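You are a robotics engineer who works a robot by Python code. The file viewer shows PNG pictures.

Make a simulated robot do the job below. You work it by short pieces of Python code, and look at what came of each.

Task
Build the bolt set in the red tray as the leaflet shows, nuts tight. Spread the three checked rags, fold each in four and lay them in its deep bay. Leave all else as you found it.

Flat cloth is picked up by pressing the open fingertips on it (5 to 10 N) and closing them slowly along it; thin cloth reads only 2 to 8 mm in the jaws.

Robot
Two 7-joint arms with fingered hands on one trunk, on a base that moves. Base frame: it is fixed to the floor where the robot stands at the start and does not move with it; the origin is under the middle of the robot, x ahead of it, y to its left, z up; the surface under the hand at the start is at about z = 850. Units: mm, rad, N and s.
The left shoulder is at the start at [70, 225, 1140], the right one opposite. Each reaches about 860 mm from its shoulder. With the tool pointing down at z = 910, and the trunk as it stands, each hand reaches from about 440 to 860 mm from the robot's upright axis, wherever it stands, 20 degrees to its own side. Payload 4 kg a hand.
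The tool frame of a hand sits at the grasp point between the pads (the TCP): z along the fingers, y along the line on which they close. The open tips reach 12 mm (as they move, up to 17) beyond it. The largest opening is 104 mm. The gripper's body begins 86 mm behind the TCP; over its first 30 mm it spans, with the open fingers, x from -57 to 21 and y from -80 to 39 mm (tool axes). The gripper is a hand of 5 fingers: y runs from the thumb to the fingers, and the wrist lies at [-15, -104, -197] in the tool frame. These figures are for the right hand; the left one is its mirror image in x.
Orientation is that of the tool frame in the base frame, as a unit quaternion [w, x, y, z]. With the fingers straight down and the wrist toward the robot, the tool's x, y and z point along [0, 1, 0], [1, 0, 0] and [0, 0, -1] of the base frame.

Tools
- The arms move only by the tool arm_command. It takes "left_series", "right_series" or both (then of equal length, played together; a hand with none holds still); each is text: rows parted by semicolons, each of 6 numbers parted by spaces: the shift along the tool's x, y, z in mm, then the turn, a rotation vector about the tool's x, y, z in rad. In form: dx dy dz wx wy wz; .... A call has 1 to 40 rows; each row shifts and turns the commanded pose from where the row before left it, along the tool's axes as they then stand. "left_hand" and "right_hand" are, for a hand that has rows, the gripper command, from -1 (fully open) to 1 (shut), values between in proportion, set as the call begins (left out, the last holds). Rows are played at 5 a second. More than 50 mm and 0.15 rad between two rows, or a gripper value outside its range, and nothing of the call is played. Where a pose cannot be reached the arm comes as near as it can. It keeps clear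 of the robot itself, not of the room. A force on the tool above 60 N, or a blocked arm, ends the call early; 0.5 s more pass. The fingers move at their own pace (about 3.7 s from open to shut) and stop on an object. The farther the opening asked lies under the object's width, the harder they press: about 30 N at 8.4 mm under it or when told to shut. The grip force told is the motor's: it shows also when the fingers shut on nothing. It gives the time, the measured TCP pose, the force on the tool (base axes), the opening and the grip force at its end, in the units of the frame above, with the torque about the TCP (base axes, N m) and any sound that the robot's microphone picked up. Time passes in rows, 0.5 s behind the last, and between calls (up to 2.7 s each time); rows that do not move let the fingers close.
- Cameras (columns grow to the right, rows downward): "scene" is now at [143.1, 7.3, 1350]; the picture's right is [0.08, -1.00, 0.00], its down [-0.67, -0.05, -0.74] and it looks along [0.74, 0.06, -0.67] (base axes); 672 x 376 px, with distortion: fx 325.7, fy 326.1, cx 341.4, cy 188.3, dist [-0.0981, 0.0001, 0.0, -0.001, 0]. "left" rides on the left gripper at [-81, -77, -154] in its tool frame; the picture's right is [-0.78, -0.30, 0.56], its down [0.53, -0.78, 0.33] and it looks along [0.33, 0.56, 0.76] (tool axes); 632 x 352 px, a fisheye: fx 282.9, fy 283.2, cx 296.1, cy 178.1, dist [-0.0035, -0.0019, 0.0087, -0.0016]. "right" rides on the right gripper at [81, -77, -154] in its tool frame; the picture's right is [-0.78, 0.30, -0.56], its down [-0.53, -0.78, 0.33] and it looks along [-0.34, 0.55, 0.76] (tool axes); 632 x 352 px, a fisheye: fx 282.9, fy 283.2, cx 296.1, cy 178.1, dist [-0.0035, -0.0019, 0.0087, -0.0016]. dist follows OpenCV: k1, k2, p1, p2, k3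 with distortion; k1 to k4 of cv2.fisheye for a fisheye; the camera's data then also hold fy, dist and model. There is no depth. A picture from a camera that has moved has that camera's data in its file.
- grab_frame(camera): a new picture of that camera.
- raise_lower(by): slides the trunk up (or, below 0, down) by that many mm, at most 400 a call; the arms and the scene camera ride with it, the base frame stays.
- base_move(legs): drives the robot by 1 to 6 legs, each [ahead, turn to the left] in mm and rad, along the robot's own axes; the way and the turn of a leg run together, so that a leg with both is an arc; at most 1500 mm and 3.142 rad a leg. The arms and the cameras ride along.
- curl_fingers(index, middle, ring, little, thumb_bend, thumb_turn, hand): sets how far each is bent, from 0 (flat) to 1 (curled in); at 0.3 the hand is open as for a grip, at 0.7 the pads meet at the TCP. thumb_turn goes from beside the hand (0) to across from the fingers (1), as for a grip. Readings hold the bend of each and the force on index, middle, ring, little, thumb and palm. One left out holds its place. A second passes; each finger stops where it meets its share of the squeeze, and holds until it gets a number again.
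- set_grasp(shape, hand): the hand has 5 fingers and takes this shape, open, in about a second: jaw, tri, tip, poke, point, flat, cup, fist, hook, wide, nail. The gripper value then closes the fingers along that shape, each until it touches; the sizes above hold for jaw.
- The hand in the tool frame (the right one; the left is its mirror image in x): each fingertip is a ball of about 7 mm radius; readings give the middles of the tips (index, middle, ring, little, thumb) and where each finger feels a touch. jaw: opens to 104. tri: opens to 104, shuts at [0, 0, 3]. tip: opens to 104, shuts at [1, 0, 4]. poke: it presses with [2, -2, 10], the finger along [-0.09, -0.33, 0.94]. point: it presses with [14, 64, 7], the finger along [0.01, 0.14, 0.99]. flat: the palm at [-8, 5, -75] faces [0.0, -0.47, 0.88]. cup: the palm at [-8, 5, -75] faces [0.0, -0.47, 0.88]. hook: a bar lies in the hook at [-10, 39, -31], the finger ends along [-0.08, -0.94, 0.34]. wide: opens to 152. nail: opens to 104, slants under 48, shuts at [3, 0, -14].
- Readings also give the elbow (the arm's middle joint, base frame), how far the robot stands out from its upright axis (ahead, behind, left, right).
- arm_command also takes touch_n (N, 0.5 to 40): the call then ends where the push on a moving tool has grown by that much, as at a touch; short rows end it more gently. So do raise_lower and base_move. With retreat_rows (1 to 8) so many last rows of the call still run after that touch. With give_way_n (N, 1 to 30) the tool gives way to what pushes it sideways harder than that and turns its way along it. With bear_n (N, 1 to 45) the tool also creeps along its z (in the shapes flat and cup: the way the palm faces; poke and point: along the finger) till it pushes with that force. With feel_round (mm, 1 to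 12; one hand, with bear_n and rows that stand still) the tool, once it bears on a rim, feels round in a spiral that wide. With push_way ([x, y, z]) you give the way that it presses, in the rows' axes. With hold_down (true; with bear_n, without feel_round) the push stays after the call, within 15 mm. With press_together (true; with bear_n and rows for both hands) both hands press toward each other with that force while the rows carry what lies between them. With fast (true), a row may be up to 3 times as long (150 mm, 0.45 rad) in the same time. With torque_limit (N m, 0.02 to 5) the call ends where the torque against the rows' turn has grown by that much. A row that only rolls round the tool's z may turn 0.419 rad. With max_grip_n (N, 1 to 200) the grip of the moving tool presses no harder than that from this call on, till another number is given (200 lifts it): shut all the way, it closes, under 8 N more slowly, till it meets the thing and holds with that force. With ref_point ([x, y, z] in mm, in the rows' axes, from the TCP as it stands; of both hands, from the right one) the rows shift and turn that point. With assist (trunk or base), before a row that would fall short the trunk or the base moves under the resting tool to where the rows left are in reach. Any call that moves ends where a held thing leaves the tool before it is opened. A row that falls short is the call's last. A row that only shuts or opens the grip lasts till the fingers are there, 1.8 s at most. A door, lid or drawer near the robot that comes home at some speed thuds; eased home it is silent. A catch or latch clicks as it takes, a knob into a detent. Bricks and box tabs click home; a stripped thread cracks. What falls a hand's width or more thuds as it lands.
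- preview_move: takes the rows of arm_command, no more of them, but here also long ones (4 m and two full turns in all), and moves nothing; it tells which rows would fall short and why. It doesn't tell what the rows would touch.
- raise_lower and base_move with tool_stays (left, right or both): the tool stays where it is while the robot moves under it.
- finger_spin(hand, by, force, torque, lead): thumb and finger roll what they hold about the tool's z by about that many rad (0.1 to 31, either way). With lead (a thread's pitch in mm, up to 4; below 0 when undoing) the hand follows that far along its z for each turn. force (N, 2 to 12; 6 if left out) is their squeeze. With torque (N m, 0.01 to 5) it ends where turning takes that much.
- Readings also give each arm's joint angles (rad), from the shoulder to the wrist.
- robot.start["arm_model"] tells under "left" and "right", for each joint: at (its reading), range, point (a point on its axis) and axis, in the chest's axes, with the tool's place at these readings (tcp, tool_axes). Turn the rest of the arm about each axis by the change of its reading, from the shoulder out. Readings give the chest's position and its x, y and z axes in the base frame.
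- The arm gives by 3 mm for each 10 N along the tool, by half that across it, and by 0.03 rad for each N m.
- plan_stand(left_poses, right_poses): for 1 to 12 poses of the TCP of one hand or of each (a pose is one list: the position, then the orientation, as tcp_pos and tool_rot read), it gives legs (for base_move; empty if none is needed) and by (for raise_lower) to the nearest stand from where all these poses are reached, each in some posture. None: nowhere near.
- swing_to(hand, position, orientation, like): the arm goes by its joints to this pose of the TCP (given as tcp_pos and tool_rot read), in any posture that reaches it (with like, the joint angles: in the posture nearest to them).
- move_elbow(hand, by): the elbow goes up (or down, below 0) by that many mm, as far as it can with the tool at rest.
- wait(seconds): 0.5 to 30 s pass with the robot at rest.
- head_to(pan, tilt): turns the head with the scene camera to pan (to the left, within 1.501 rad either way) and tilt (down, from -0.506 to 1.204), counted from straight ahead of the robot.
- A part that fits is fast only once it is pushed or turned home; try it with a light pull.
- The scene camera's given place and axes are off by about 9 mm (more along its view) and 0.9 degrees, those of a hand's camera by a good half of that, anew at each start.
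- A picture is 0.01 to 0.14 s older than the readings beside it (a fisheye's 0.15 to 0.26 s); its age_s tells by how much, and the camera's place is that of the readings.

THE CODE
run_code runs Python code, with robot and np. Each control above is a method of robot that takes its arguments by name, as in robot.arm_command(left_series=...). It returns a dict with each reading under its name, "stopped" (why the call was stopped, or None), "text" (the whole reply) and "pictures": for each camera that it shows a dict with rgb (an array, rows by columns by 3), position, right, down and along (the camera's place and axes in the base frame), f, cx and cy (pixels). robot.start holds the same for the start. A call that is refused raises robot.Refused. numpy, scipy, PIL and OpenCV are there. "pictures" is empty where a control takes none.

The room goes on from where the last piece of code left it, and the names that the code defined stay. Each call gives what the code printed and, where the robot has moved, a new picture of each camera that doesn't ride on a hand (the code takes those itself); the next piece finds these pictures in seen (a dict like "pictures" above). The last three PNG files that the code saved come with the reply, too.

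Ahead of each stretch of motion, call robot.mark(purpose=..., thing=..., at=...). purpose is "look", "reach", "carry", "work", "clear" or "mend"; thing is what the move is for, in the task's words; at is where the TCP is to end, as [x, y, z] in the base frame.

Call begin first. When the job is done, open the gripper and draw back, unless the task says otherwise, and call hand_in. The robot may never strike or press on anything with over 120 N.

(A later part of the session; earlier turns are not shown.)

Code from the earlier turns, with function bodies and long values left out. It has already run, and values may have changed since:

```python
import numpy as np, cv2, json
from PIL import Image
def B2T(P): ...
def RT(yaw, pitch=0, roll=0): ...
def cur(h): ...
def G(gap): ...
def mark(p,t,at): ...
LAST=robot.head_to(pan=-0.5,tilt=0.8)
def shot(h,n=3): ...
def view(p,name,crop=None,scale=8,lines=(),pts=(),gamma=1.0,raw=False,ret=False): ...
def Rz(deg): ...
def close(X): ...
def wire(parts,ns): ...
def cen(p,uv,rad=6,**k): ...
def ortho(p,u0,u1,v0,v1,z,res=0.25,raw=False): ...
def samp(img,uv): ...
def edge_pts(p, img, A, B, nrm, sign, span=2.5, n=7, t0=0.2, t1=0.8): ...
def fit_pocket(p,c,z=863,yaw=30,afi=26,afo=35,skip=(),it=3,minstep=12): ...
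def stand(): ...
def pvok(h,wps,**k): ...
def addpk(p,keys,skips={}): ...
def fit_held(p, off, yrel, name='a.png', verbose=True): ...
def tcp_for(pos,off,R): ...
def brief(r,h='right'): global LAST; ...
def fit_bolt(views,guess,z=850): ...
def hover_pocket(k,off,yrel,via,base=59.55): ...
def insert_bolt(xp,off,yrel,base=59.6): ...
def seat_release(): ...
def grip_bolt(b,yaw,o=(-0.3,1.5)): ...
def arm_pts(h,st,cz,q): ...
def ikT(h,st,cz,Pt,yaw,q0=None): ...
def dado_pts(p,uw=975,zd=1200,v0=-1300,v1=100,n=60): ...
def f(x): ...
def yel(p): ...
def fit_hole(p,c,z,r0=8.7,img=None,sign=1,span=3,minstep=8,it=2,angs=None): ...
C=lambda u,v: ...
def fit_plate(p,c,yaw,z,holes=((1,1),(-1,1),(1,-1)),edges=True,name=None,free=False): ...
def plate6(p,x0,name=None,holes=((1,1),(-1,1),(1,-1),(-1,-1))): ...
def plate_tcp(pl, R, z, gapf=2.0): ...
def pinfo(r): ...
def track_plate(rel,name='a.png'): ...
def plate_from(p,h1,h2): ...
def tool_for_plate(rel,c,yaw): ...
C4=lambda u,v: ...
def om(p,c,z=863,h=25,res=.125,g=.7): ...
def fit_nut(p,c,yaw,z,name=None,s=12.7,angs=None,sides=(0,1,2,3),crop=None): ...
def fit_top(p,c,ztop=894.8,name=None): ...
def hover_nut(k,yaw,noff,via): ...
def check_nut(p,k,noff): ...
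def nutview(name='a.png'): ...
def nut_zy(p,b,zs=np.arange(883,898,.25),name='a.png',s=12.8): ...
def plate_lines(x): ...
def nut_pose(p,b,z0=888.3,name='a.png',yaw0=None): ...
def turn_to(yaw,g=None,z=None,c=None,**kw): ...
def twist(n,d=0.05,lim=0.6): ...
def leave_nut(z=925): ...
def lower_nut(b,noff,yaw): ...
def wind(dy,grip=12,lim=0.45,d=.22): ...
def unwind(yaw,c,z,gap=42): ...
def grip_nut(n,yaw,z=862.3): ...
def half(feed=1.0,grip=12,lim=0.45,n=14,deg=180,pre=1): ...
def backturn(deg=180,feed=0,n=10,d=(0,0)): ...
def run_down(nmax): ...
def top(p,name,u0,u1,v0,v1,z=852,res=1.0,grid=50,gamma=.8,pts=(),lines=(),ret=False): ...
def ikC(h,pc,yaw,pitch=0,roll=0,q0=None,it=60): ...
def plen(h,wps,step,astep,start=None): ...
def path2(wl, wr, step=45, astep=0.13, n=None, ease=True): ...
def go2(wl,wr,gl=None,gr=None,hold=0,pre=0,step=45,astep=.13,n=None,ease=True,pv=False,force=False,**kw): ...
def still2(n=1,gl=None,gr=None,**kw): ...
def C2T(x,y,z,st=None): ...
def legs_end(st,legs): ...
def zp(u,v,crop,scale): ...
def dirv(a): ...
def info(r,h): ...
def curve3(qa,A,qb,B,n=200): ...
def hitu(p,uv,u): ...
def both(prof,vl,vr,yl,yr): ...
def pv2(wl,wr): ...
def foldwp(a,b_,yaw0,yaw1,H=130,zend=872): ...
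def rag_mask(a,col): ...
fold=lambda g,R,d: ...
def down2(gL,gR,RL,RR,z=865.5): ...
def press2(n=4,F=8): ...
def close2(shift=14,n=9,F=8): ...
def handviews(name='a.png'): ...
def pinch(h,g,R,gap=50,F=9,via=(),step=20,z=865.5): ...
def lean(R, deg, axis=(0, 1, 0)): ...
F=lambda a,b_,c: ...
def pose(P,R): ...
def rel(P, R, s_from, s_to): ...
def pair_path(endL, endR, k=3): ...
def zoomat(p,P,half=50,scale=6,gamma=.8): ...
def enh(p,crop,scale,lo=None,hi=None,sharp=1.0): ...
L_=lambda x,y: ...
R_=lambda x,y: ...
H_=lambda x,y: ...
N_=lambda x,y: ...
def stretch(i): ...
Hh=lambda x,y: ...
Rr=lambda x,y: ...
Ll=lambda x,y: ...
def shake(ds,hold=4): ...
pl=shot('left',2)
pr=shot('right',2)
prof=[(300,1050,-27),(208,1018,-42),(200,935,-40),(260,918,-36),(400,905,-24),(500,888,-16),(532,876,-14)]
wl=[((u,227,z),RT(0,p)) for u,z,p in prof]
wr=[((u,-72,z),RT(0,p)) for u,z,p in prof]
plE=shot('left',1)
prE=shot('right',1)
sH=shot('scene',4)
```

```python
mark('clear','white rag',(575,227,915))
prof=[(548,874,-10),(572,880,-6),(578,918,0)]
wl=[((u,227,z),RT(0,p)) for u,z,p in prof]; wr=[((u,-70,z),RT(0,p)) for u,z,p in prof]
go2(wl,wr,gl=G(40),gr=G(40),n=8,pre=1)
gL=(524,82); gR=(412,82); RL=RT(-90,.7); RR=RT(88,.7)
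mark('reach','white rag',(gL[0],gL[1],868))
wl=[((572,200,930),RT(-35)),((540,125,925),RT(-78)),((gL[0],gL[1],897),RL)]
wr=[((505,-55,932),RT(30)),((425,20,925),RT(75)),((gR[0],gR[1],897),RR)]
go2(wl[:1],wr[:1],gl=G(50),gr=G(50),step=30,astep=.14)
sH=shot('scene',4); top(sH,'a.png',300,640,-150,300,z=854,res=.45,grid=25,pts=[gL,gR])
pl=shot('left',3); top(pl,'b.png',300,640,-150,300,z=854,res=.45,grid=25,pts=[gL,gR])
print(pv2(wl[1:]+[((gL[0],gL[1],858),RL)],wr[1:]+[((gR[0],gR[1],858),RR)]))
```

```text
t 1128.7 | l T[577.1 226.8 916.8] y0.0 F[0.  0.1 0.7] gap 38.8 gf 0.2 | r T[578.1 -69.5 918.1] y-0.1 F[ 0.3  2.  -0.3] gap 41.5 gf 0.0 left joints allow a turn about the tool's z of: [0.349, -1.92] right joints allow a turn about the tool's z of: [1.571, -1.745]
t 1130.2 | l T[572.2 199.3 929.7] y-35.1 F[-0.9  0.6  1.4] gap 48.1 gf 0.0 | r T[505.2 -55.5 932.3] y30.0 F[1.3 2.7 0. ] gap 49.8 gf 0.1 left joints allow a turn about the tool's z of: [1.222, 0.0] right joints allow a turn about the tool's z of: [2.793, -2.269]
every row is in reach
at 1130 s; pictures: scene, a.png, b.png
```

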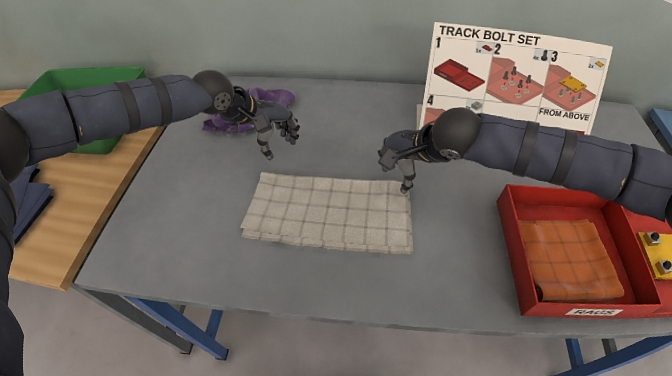

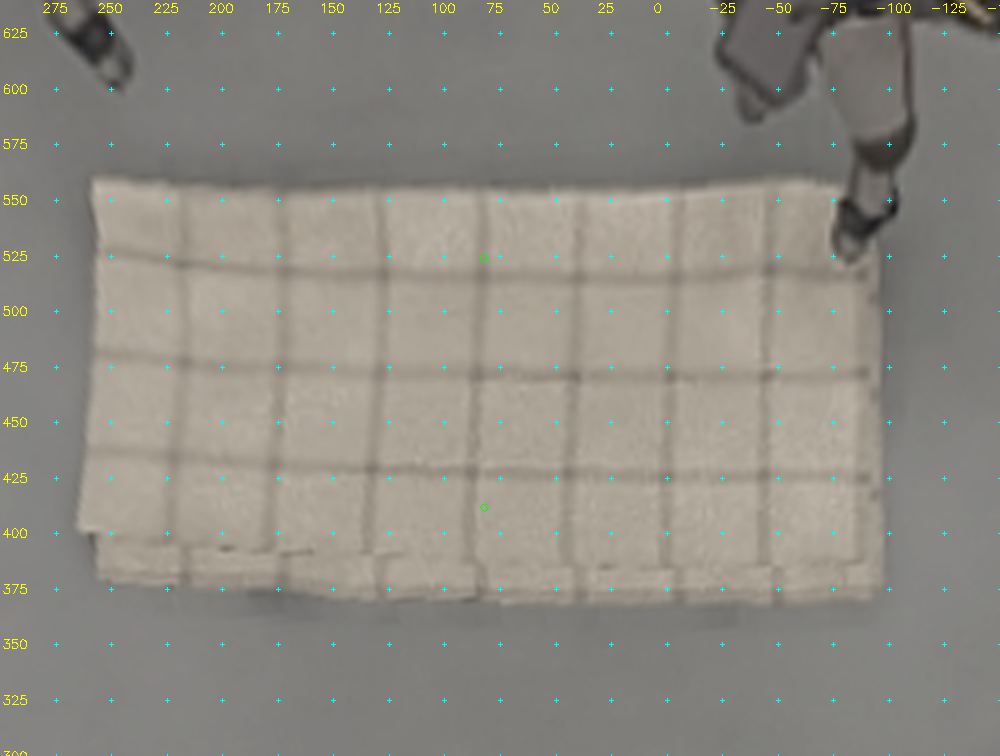

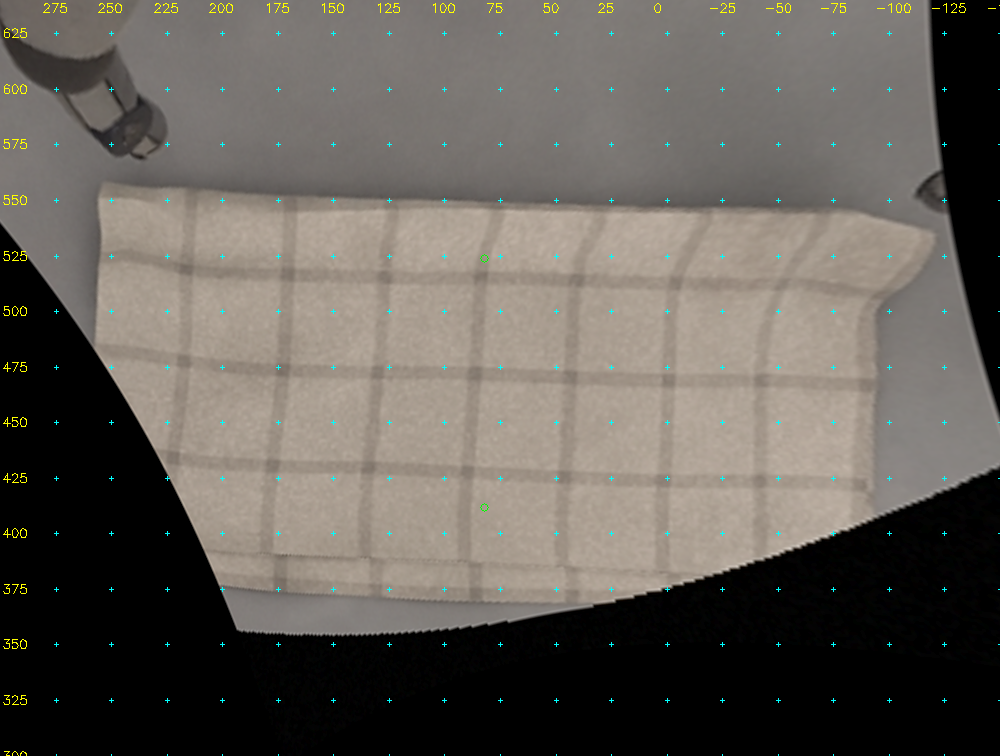

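```python
gL=(515,81.5); gR=(408,83)
wl=[((535,125,925),RT(-78)),((gL[0],gL[1],895),RL),((gL[0],gL[1],868),RL)]
wr=[((422,20,925),RT(75)),((gR[0],gR[1],895),RR),((gR[0],gR[1],868),RR)]
go2(wl,wr,step=22,astep=.13)
mark('work','white rag',(gL[0],gL[1],864))
press2(5,9)
r=still2(8,gl=1,gr=1,bear_n=9,max_grip_n=7); info(r,'left'); info(r,'right')
pl,pr=handviews('a.png')
sH=shot('scene',3); top(sH,'b.png',300,640,-150,300,z=854,res=.5,grid=50)
```

```text
t 1133.0 | l T[515.3  81.7 868.6] y-89.9 F[0.4 0.  1.3] gap 48.1 gf 0.1 | r T[407.5  83.3 867.8] y87.7 F[1.8 1.9 1.4] gap 49.8 gf 0.0 left joints allow a turn about the tool's z of: [0.698, -0.524] right joints allow a turn about the tool's z of: [2.967, -1.571]
t 1134.6 | l T[515.1  81.6 862.8] y-89.8 F[0.3 1.1 7.3] gap 49.6 gf 0.2 | r T[407.3  83.3 863.6] y88.2 F[0.5 0.6 8.3] gap 50.7 gf 0.1 left joints allow a turn about the tool's z of: [0.698, -0.524] right joints allow a turn about the tool's z of: [2.793, -1.396]
t 1138.8 | l T[514.8  81.6 863.5] y-89.9 F[-1.1 -0.3  9.1] gap 0.0 gf 7.4 | r T[408.2  83.7 864.7] y88.2 F[ 1.8  2.7 10. ] gap 0.0 gf 6.8 left joints allow a turn about the tool's z of: [0.698, -0.524] right joints allow a turn about the tool's z of: [2.793, -1.396]
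   left [[-6.8, 3.8, 3.3], [10.4, 5.5, 3.9], [-0.6, -12.8, 3.6]] [0.0, 0.0, 0.0, 0.1, 0.0, 0.0] [-1.05, -0.18, 9.04]
   right [[5.7, 1.5, 3.8], [-10.8, 1.0, 5.5], [0.6, -15.5, 3.7]] [0.1, 0.0, 0.1, 0.0, 0.0, 0.0] [1.48, 2.04, 9.08]
at 1139 s; pictures: scene, a.png, b.png
```

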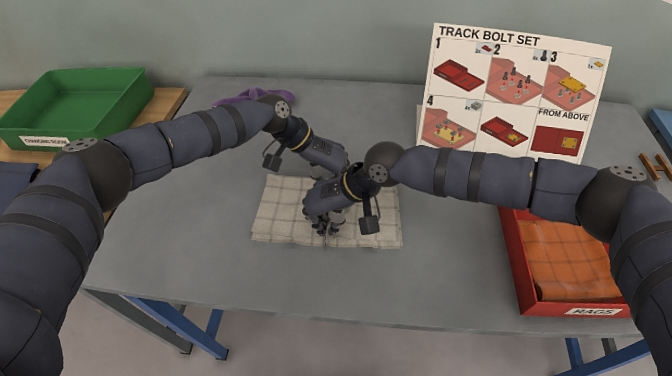

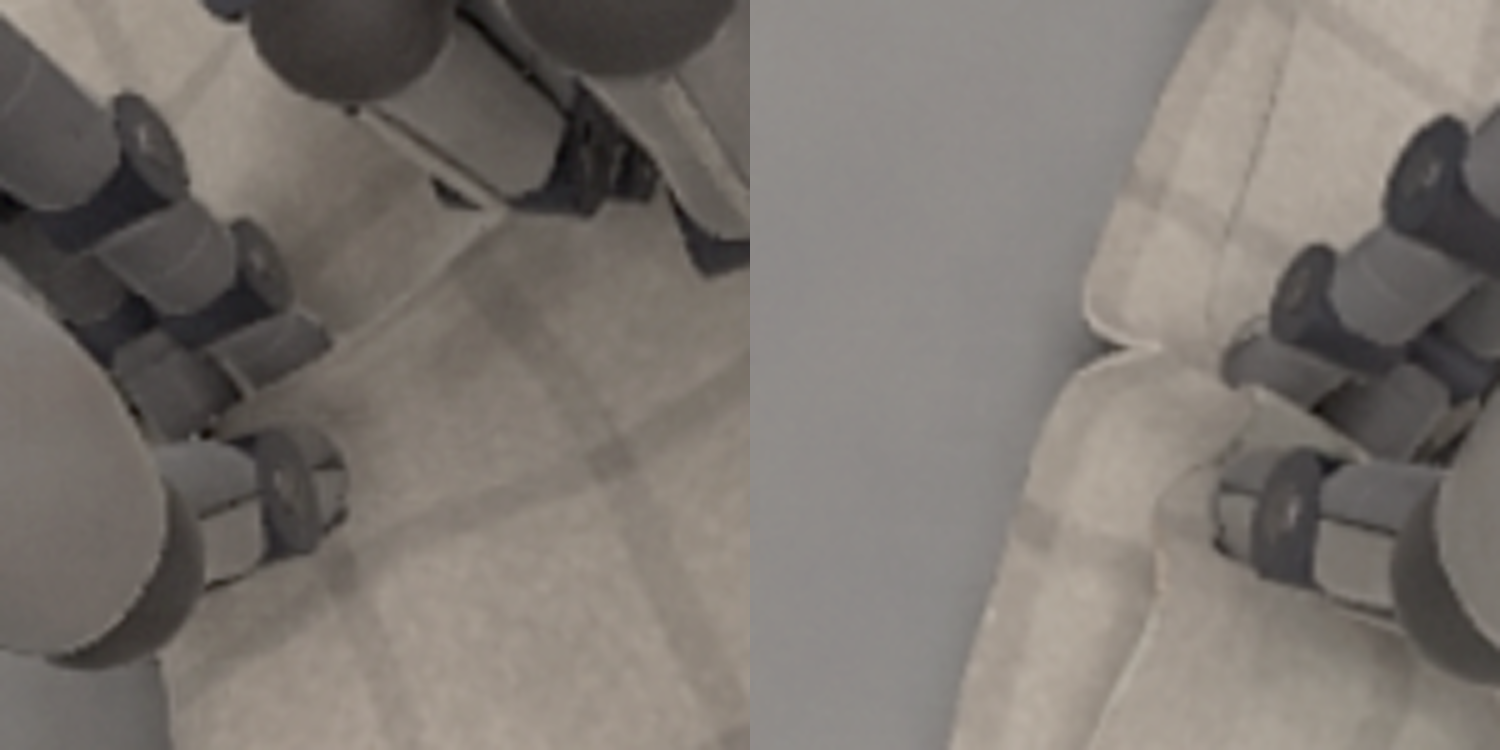

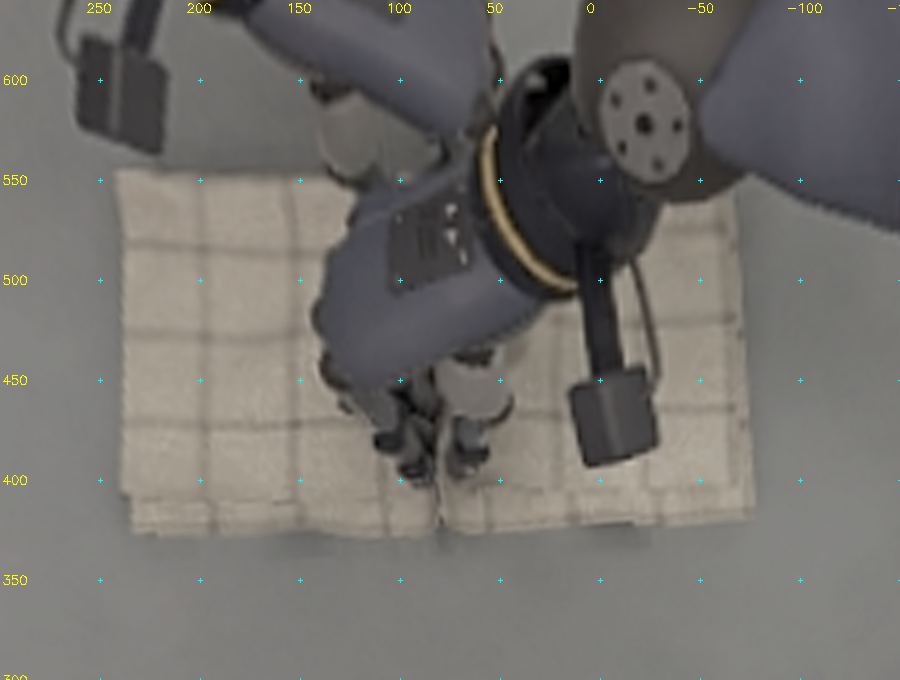

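```python
import inspect
print(stand())
print(cur('left'),cur('right'))
```

```text
(np.float64(-73.68015516016361), np.float64(-3.774219862993658), np.float64(0.004682369560275457))
(array([430.5, 293.8, 863.5]), array([[ 0.9 ,  0.43,  0.01],
       [ 0.43, -0.9 , -0.01],
       [ 0.  ,  0.01, -1.  ]])) (array([333.3, 250.1, 864.7]), array([[-0.92, -0.4 , -0.  ],
       [-0.4 ,  0.92,  0.02],
       [-0.01,  0.02, -1.  ]]))
at 1139 s; pictures: none, as the robot has not moved
```

```python
mark('work','white checked rag',(461,82,1115))
RL=cur('left')[1]; RR=cur('right')[1]
r=go2([((515,82,1115),RT(-90))],[((408,83,1115),RT(88))],gl=1,gr=1,pre=2,max_grip_n=20,step=35)
p=shot('scene',3)
view(p,'a.png',(120,0,560,376),2.5)
pl=shot('left',2); pr=shot('right',2)
view(pl,'b.png',(0,0,632,352),1.6,gamma=.7); view(pr,'c.png',(0,0,632,352),1.6,gamma=.7)
```

```text
t 1141.5 | l T[ 516.1   82.  1110.4] y-89.9 F[ 0.  -0.2  1. ] gap 0.0 gf 20.0 | r T[ 408.6   83.3 1109.9] y87.8 F[ 0.9  2.2 -0.8] gap 0.0 gf 20.2 left joints allow a turn about the tool's z of: [1.047, -1.571] right joints allow a turn about the tool's z of: [3.142, -1.396]
at 1142 s; pictures: scene, a.png, b.png, c.png
```

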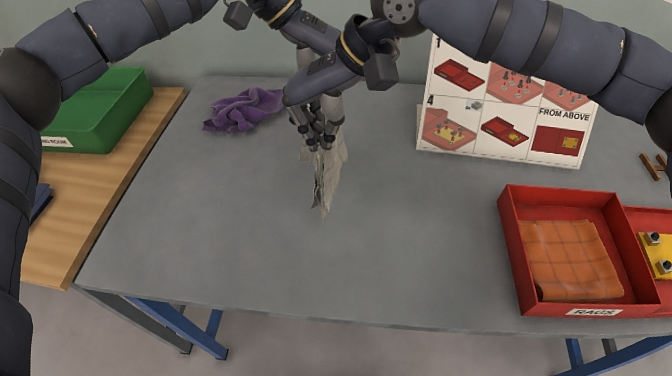

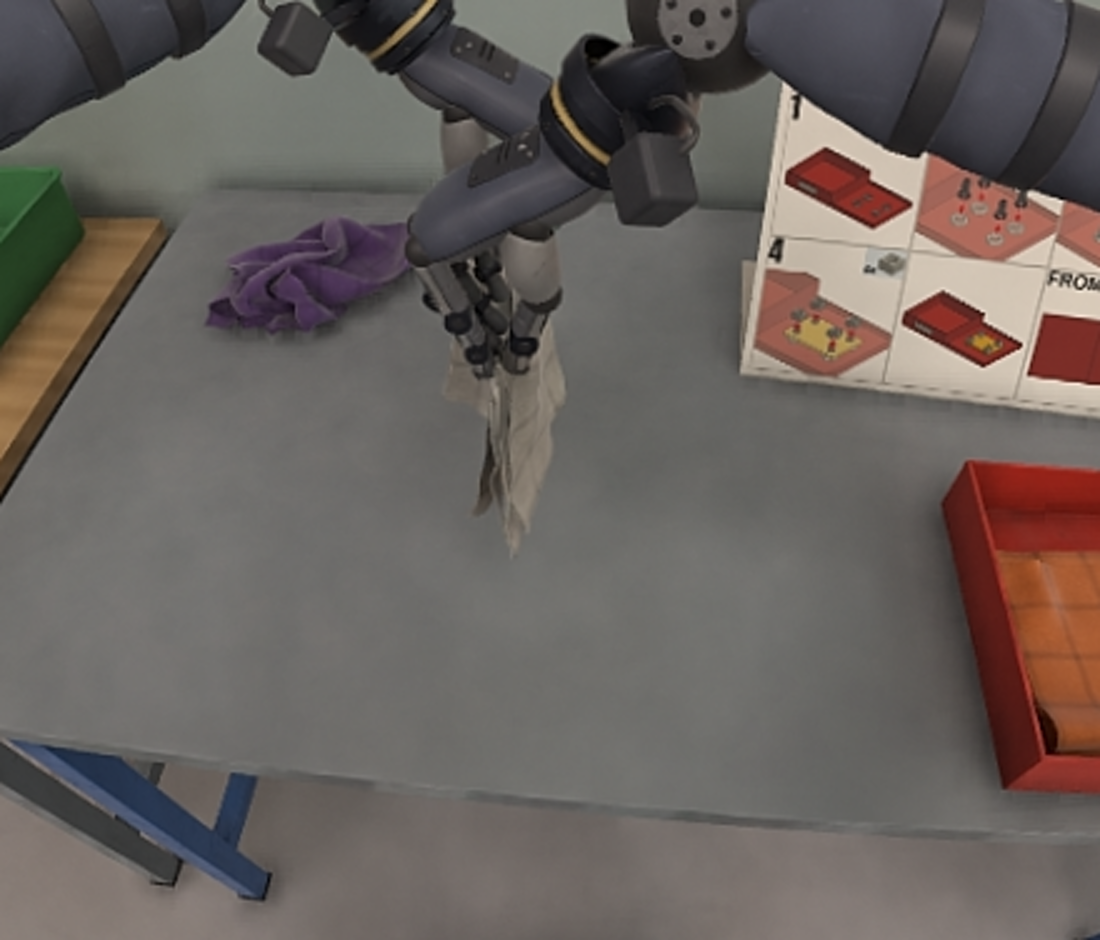

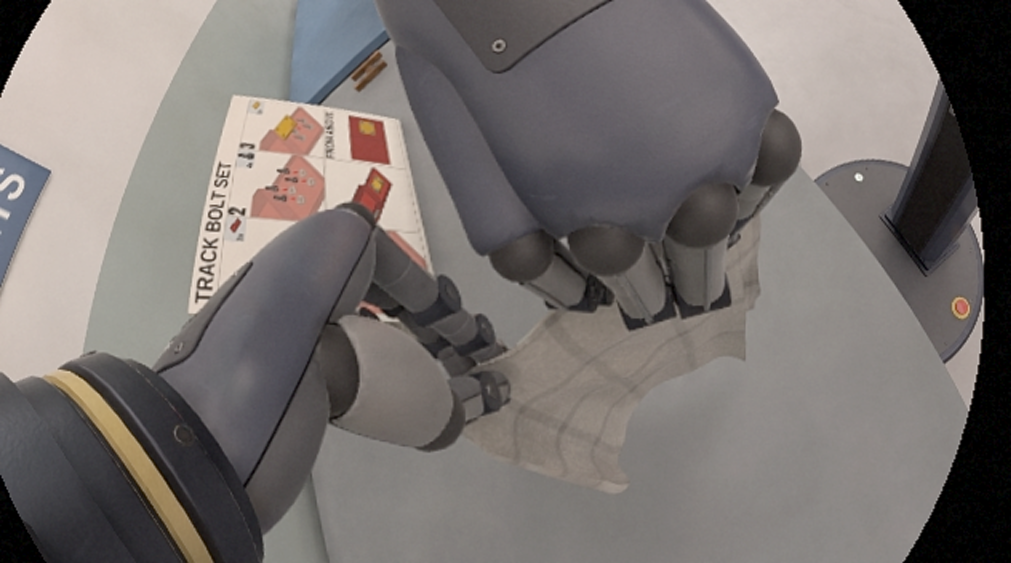

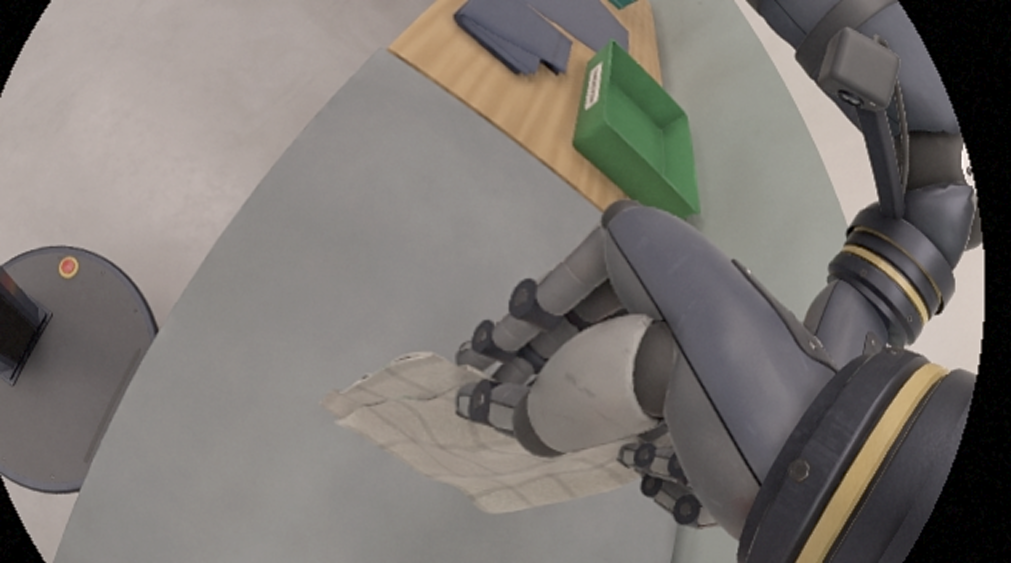

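```python
Image.fromarray(enh(p,(280,120,370,230),8)).save('a.png')
Image.fromarray(enh(pl,(270,150,490,320),5)).save('b.png')
Image.fromarray(enh(pr,(190,200,420,340),5)).save('c.png')
legs=[[105,0],[33,-.76]]
st=np.array(stand()); s_=legs_end(st,legs); print(st,s_,np.degrees(s_[2]))
wl,wr=pair_path(rel((440,-190,1100),RT(-86),st,s_),rel((333,-190,1100),RT(80),st,s_))
print([np.round(w[0]) for w in wl],[np.round(w[0]) for w in wr])
print(go2(wl,wr,step=30,astep=.11,pv=True))
```

```text
[-71.9   -3.29   0.  ] [ 63.07 -14.6   -0.76] -43.27651241601826
[array([ 455.,   99., 1107.]), array([ 390.,  115., 1103.]), array([ 322.,  129., 1100.])] [array([ 351.,   73., 1107.]), array([ 296.,   63., 1103.]), array([ 245.,   56., 1100.])]
True
at 1145 s; pictures: scene, a.png, b.png, c.png
```

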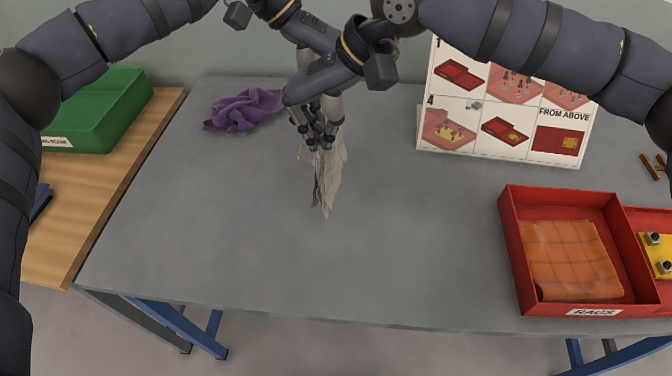

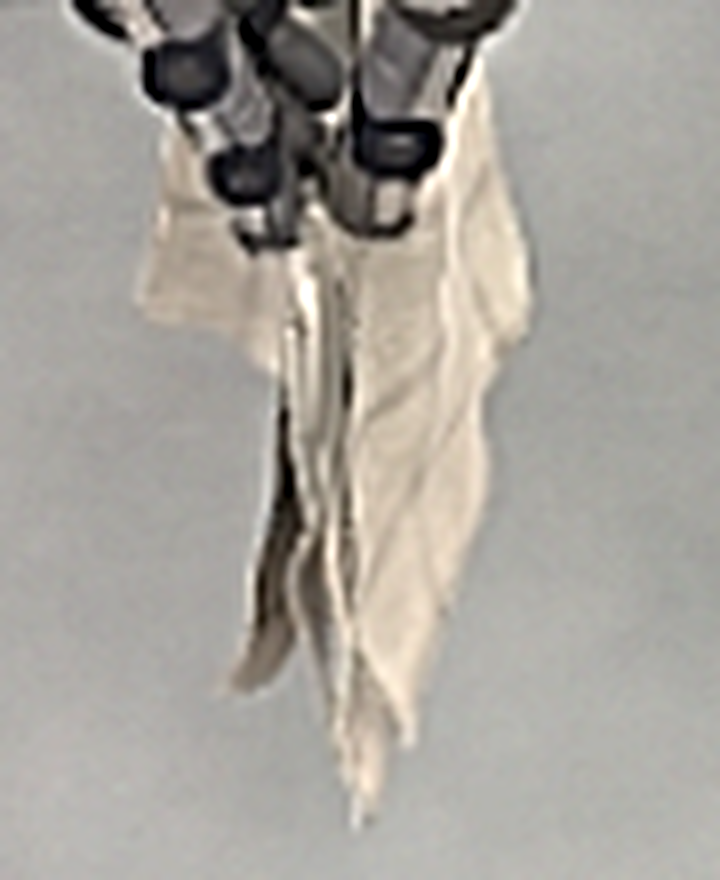

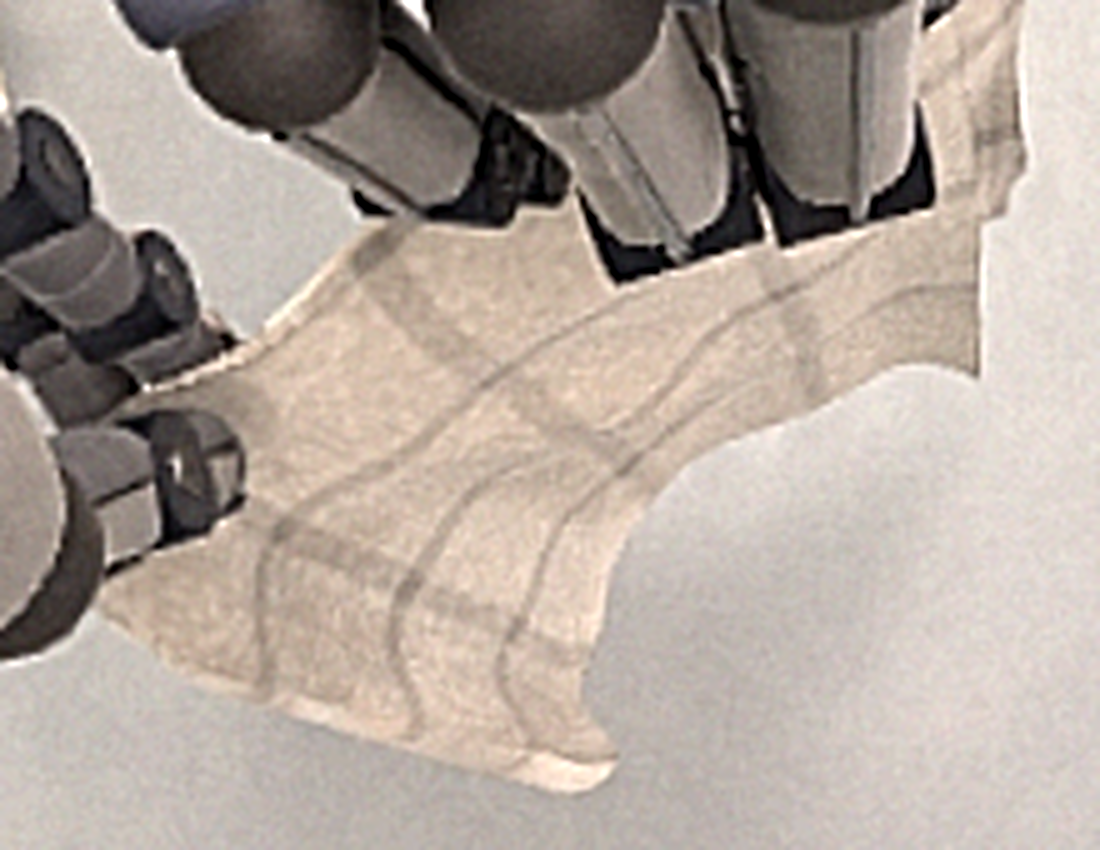

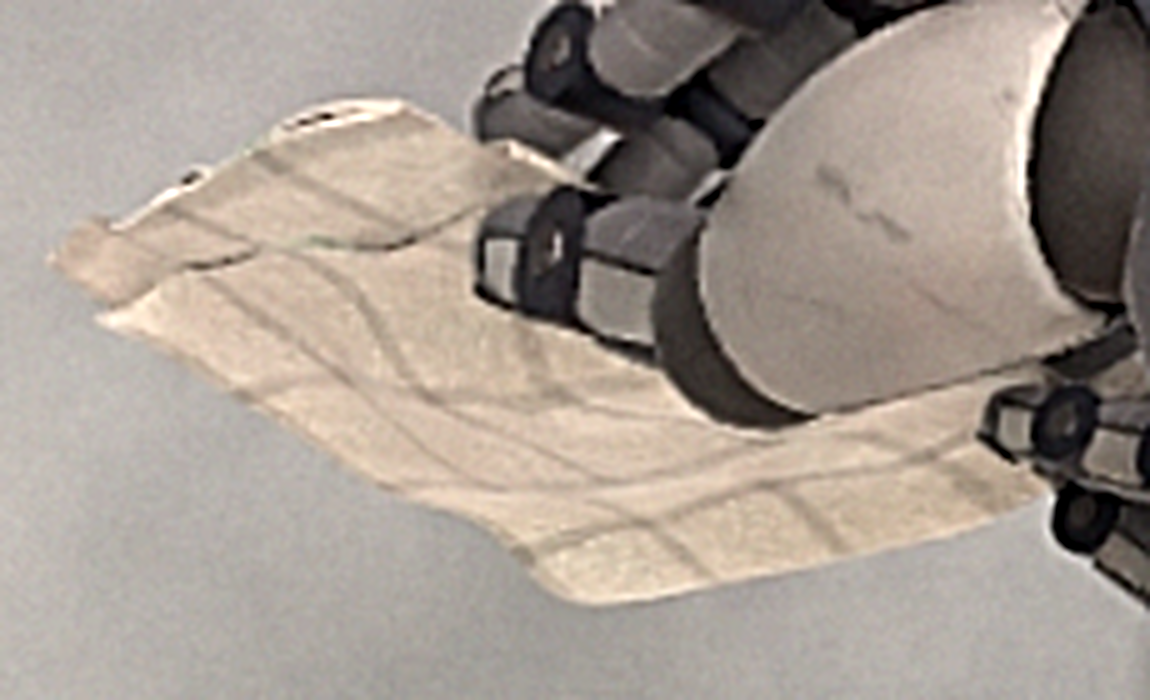

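```python
mark('carry','white checked rag',(386,-190,1100))
r=go2(wl,wr,step=30,astep=.11)
r=brief(robot.base_move(legs=legs),'both')
print(stand(),np.degrees(stand()[2]))
p=shot('scene',3)
view(p,'a.png',(120,0,672,376),2)
top(p,'b.png',230,620,-600,-100,z=870,res=.6)
pl=shot('left',2); pr=shot('right',2)
Image.fromarray(np.vstack([view(pl,None,(0,0,632,352),1.5,gamma=.7,ret=True),view(pr,None,(0,0,632,352),1.5,gamma=.7,ret=True)])).save('c.png')
```

```text
t 1147.1 | l T[ 322.   129.4 1100.6] y-42.5 F[-0.6 -2.   1.4] gap 0.0 gf 19.8 | r T[ 244.9   55.6 1099.6] y123.7 F[2.5 3.4 0.9] gap 0.0 gf 19.9 left joints allow a turn about the tool's z of: [3.316, -1.571] right joints allow a turn about the tool's z of: [3.142, -1.571]
t 1150.6 | l T[ 440.8 -188.6 1100.1] y-85.9 F[-0.4 -0.2  1. ] gap 0.0 gf 20.3 | r T[ 334.4 -189.  1099.3] y80.4 F[2.5 1.2 0.4] gap 0.0 gf 20.2
(np.float64(62.99775654925436), np.float64(-14.84663833198877), np.float64(-0.7501321808134269)) -42.97940803755371
at 1152 s; pictures: scene, a.png, b.png, c.png
```

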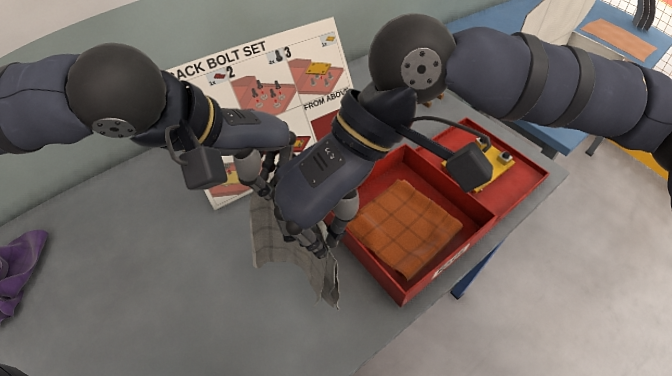

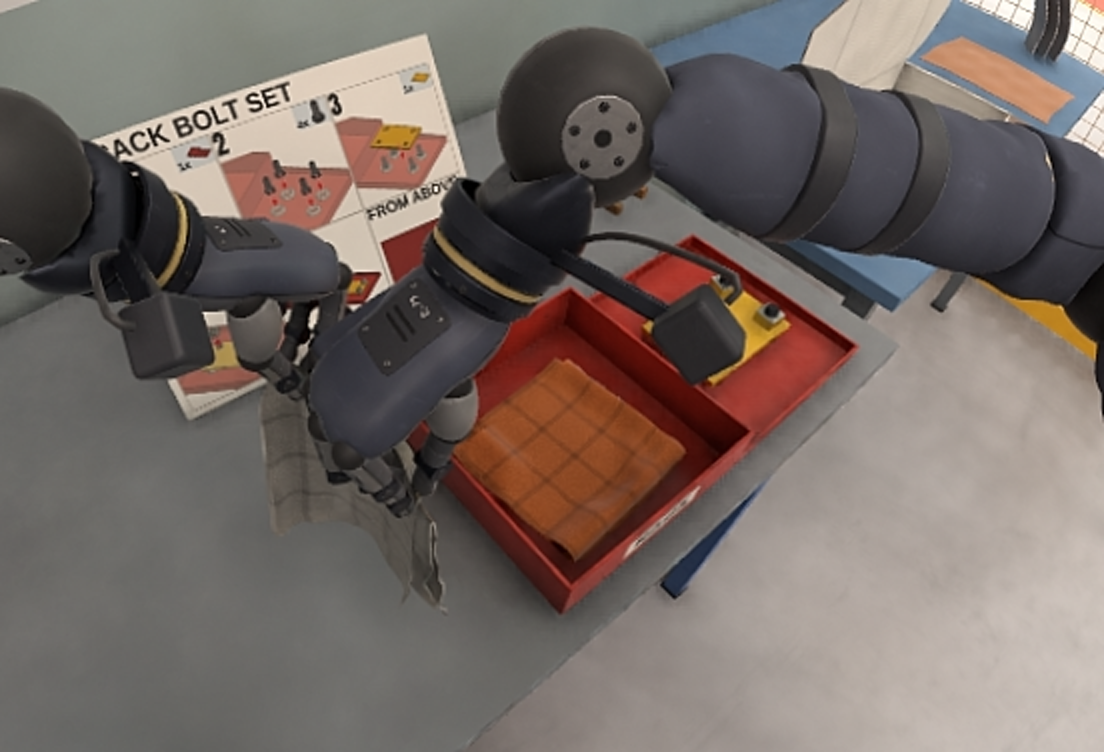

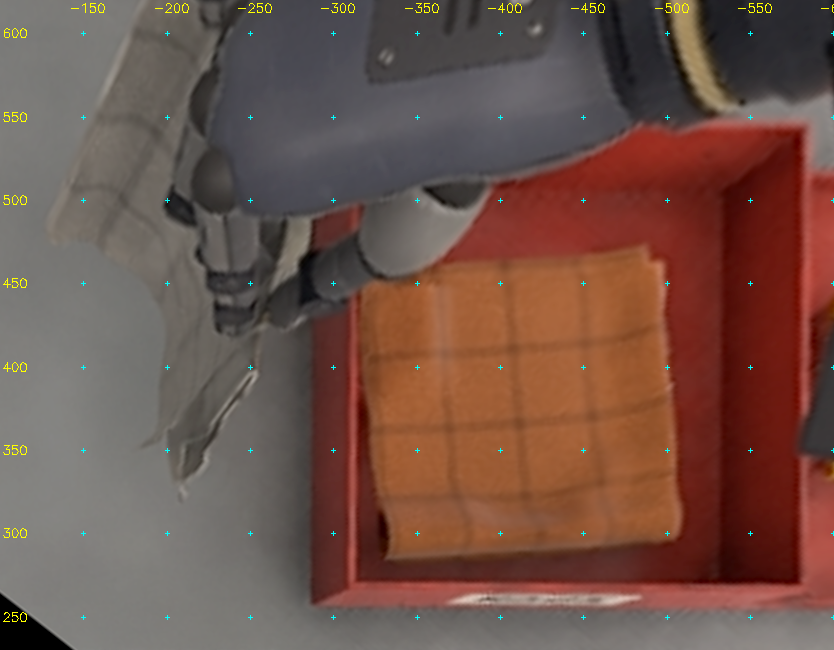

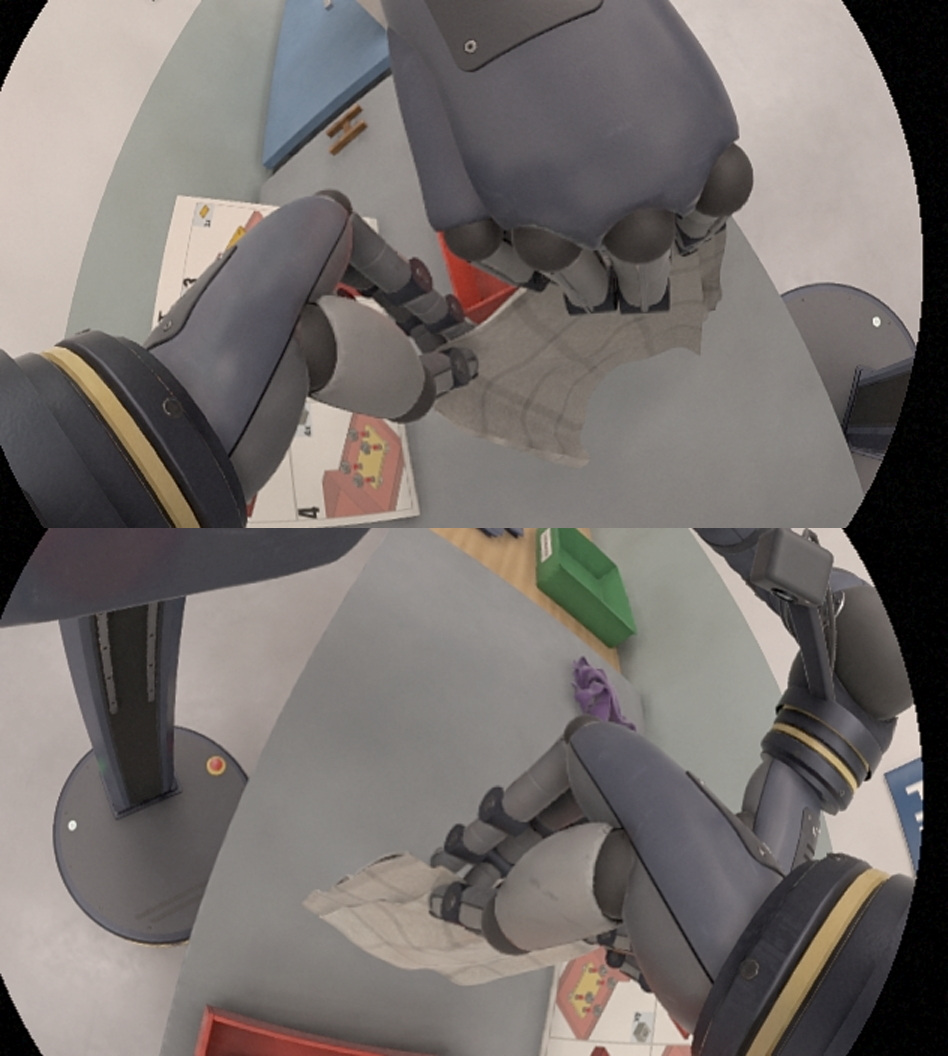

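```python
print(B2T(cur('left')[0]),B2T(cur('right')[0]),LAST['time'])
UL,UR=440,333
prof=[(-235,1045),(-330,1025),(-400,970),(-445,915),(-478,896)]
wl=[((UL,v,z),RT(-86)) for v,z in prof]; wr=[((UR,v,z),RT(80)) for v,z in prof]
print(go2(wl,wr,step=22,pv=True))
mark('carry','white checked rag',(386,-478,896))
r=go2(wl[:3],wr[:3],step=22)
p=shot('scene',3)
view(p,'a.png',(220,60,560,340),3)
pl=shot('left',2); pr=shot('right',2)
Image.fromarray(np.vstack([view(pl,None,(0,0,632,352),1.5,gamma=.7,ret=True),view(pr,None,(0,0,632,352),1.5,gamma=.7,ret=True)])).save('c.png')
```

```text
[ 440.8  -188.56 1100.1 ] [ 334.39 -189.04 1099.3 ] 1150.6
True
t 1157.4 | l T[ 439.3 -399.8  970. ] y-85.9 F[-0.4  0.4  0.6] gap 0.0 gf 20.0 | r T[ 332.8 -399.7  969.8] y80.0 F[1.2 1.6 1.8] gap 0.0 gf 19.3 left joints allow a turn about the tool's z of: [2.443, -1.571] right joints allow a turn about the tool's z of: [3.316, -1.571]
at 1158 s; pictures: scene, a.png, c.png
```

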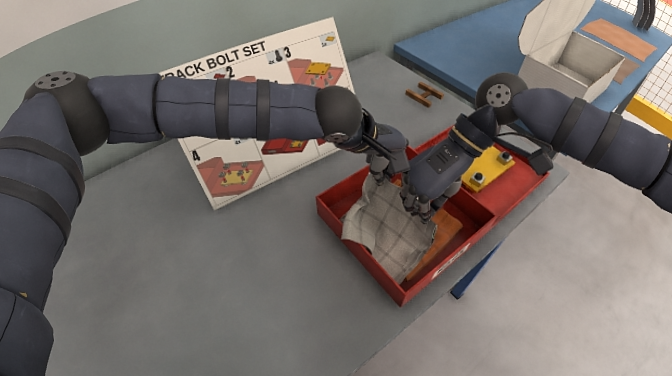

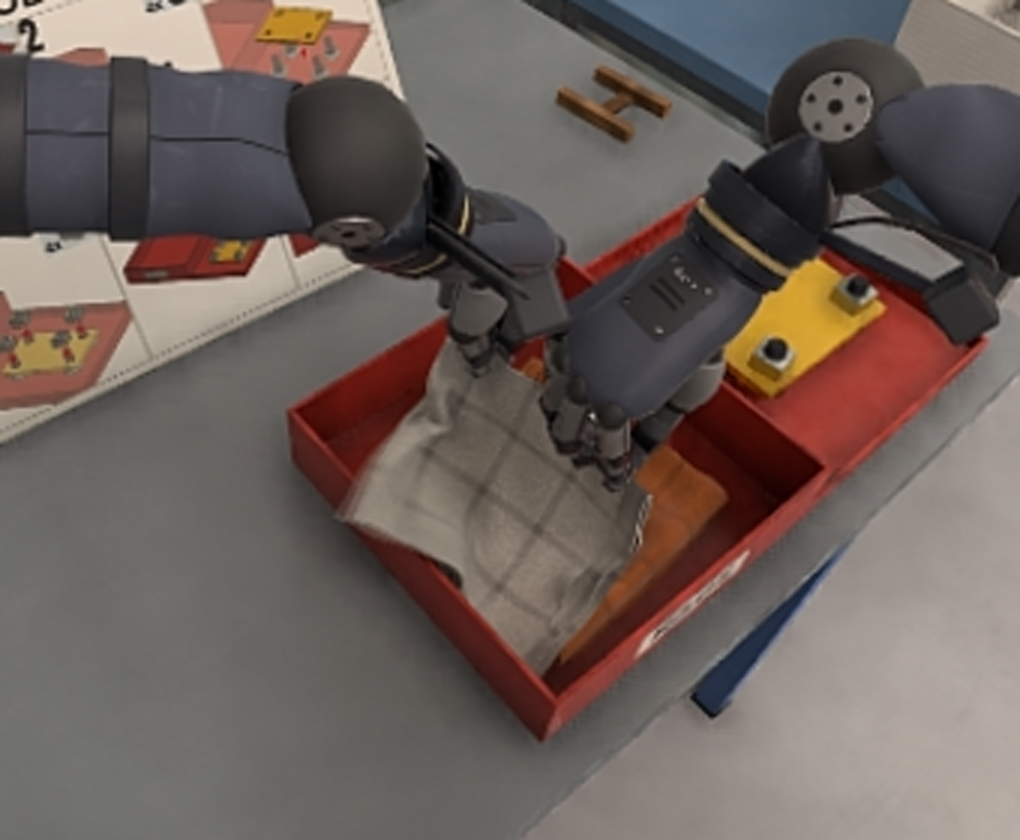

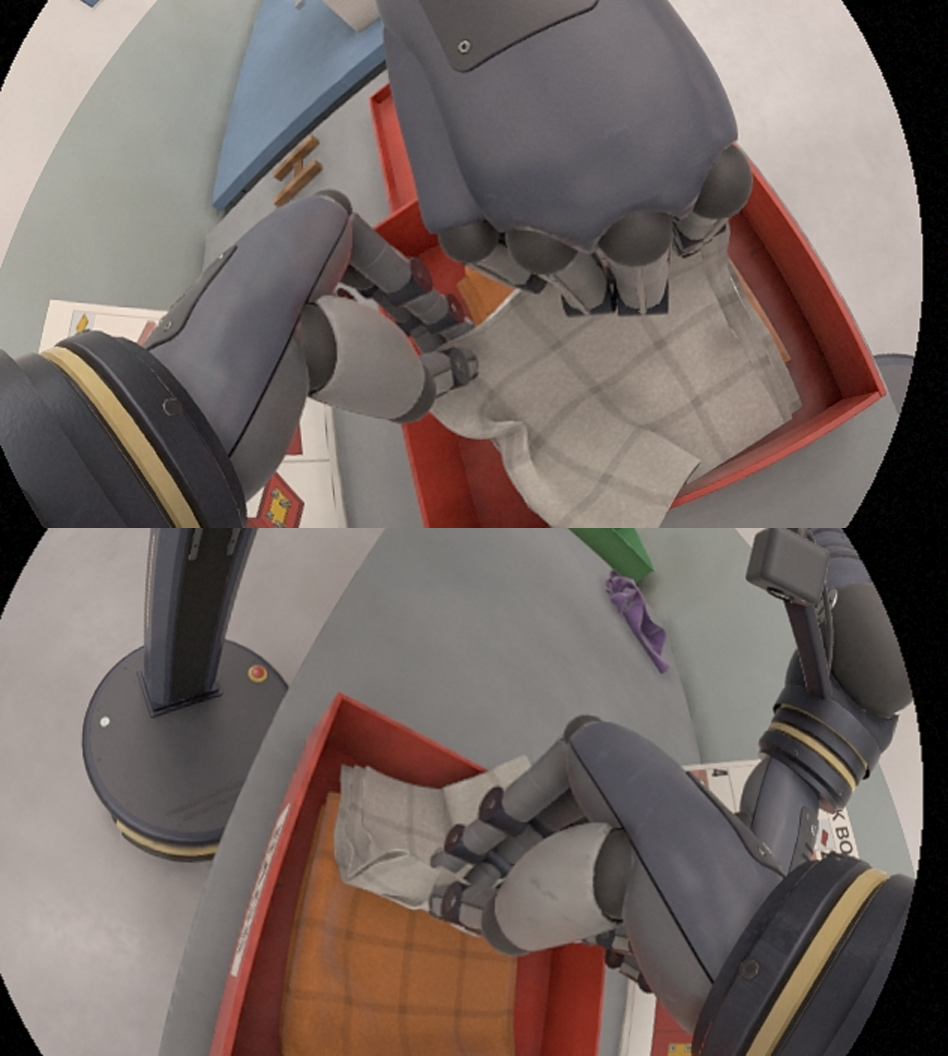

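```python
r=go2(wl[3:],wr[3:],step=16)
p=shot('scene',3)
view(p,'a.png',(280,100,540,320),4)
pl=shot('left',2); pr=shot('right',2)
Image.fromarray(np.vstack([view(pl,None,(0,0,632,352),1.5,gamma=.7,ret=True),view(pr,None,(0,0,632,352),1.5,gamma=.7,ret=True)])).save('c.png')
top(p,'b.png',240,560,-580,-260,z=875,res=.4)
```

```text
t 1160.0 | l T[ 440.8 -478.3  896.2] y-86.3 F[-1.6  0.9  1.5] gap 0.0 gf 20.0 | r T[ 333.7 -478.4  896.5] y80.0 F[1.5 2.3 1.7] gap 0.0 gf 20.5 left joints allow a turn about the tool's z of: [1.222, -1.571] right joints allow a turn about the tool's z of: [3.316, -1.571]
at 1160 s; pictures: scene, a.png, c.png, b.png
```

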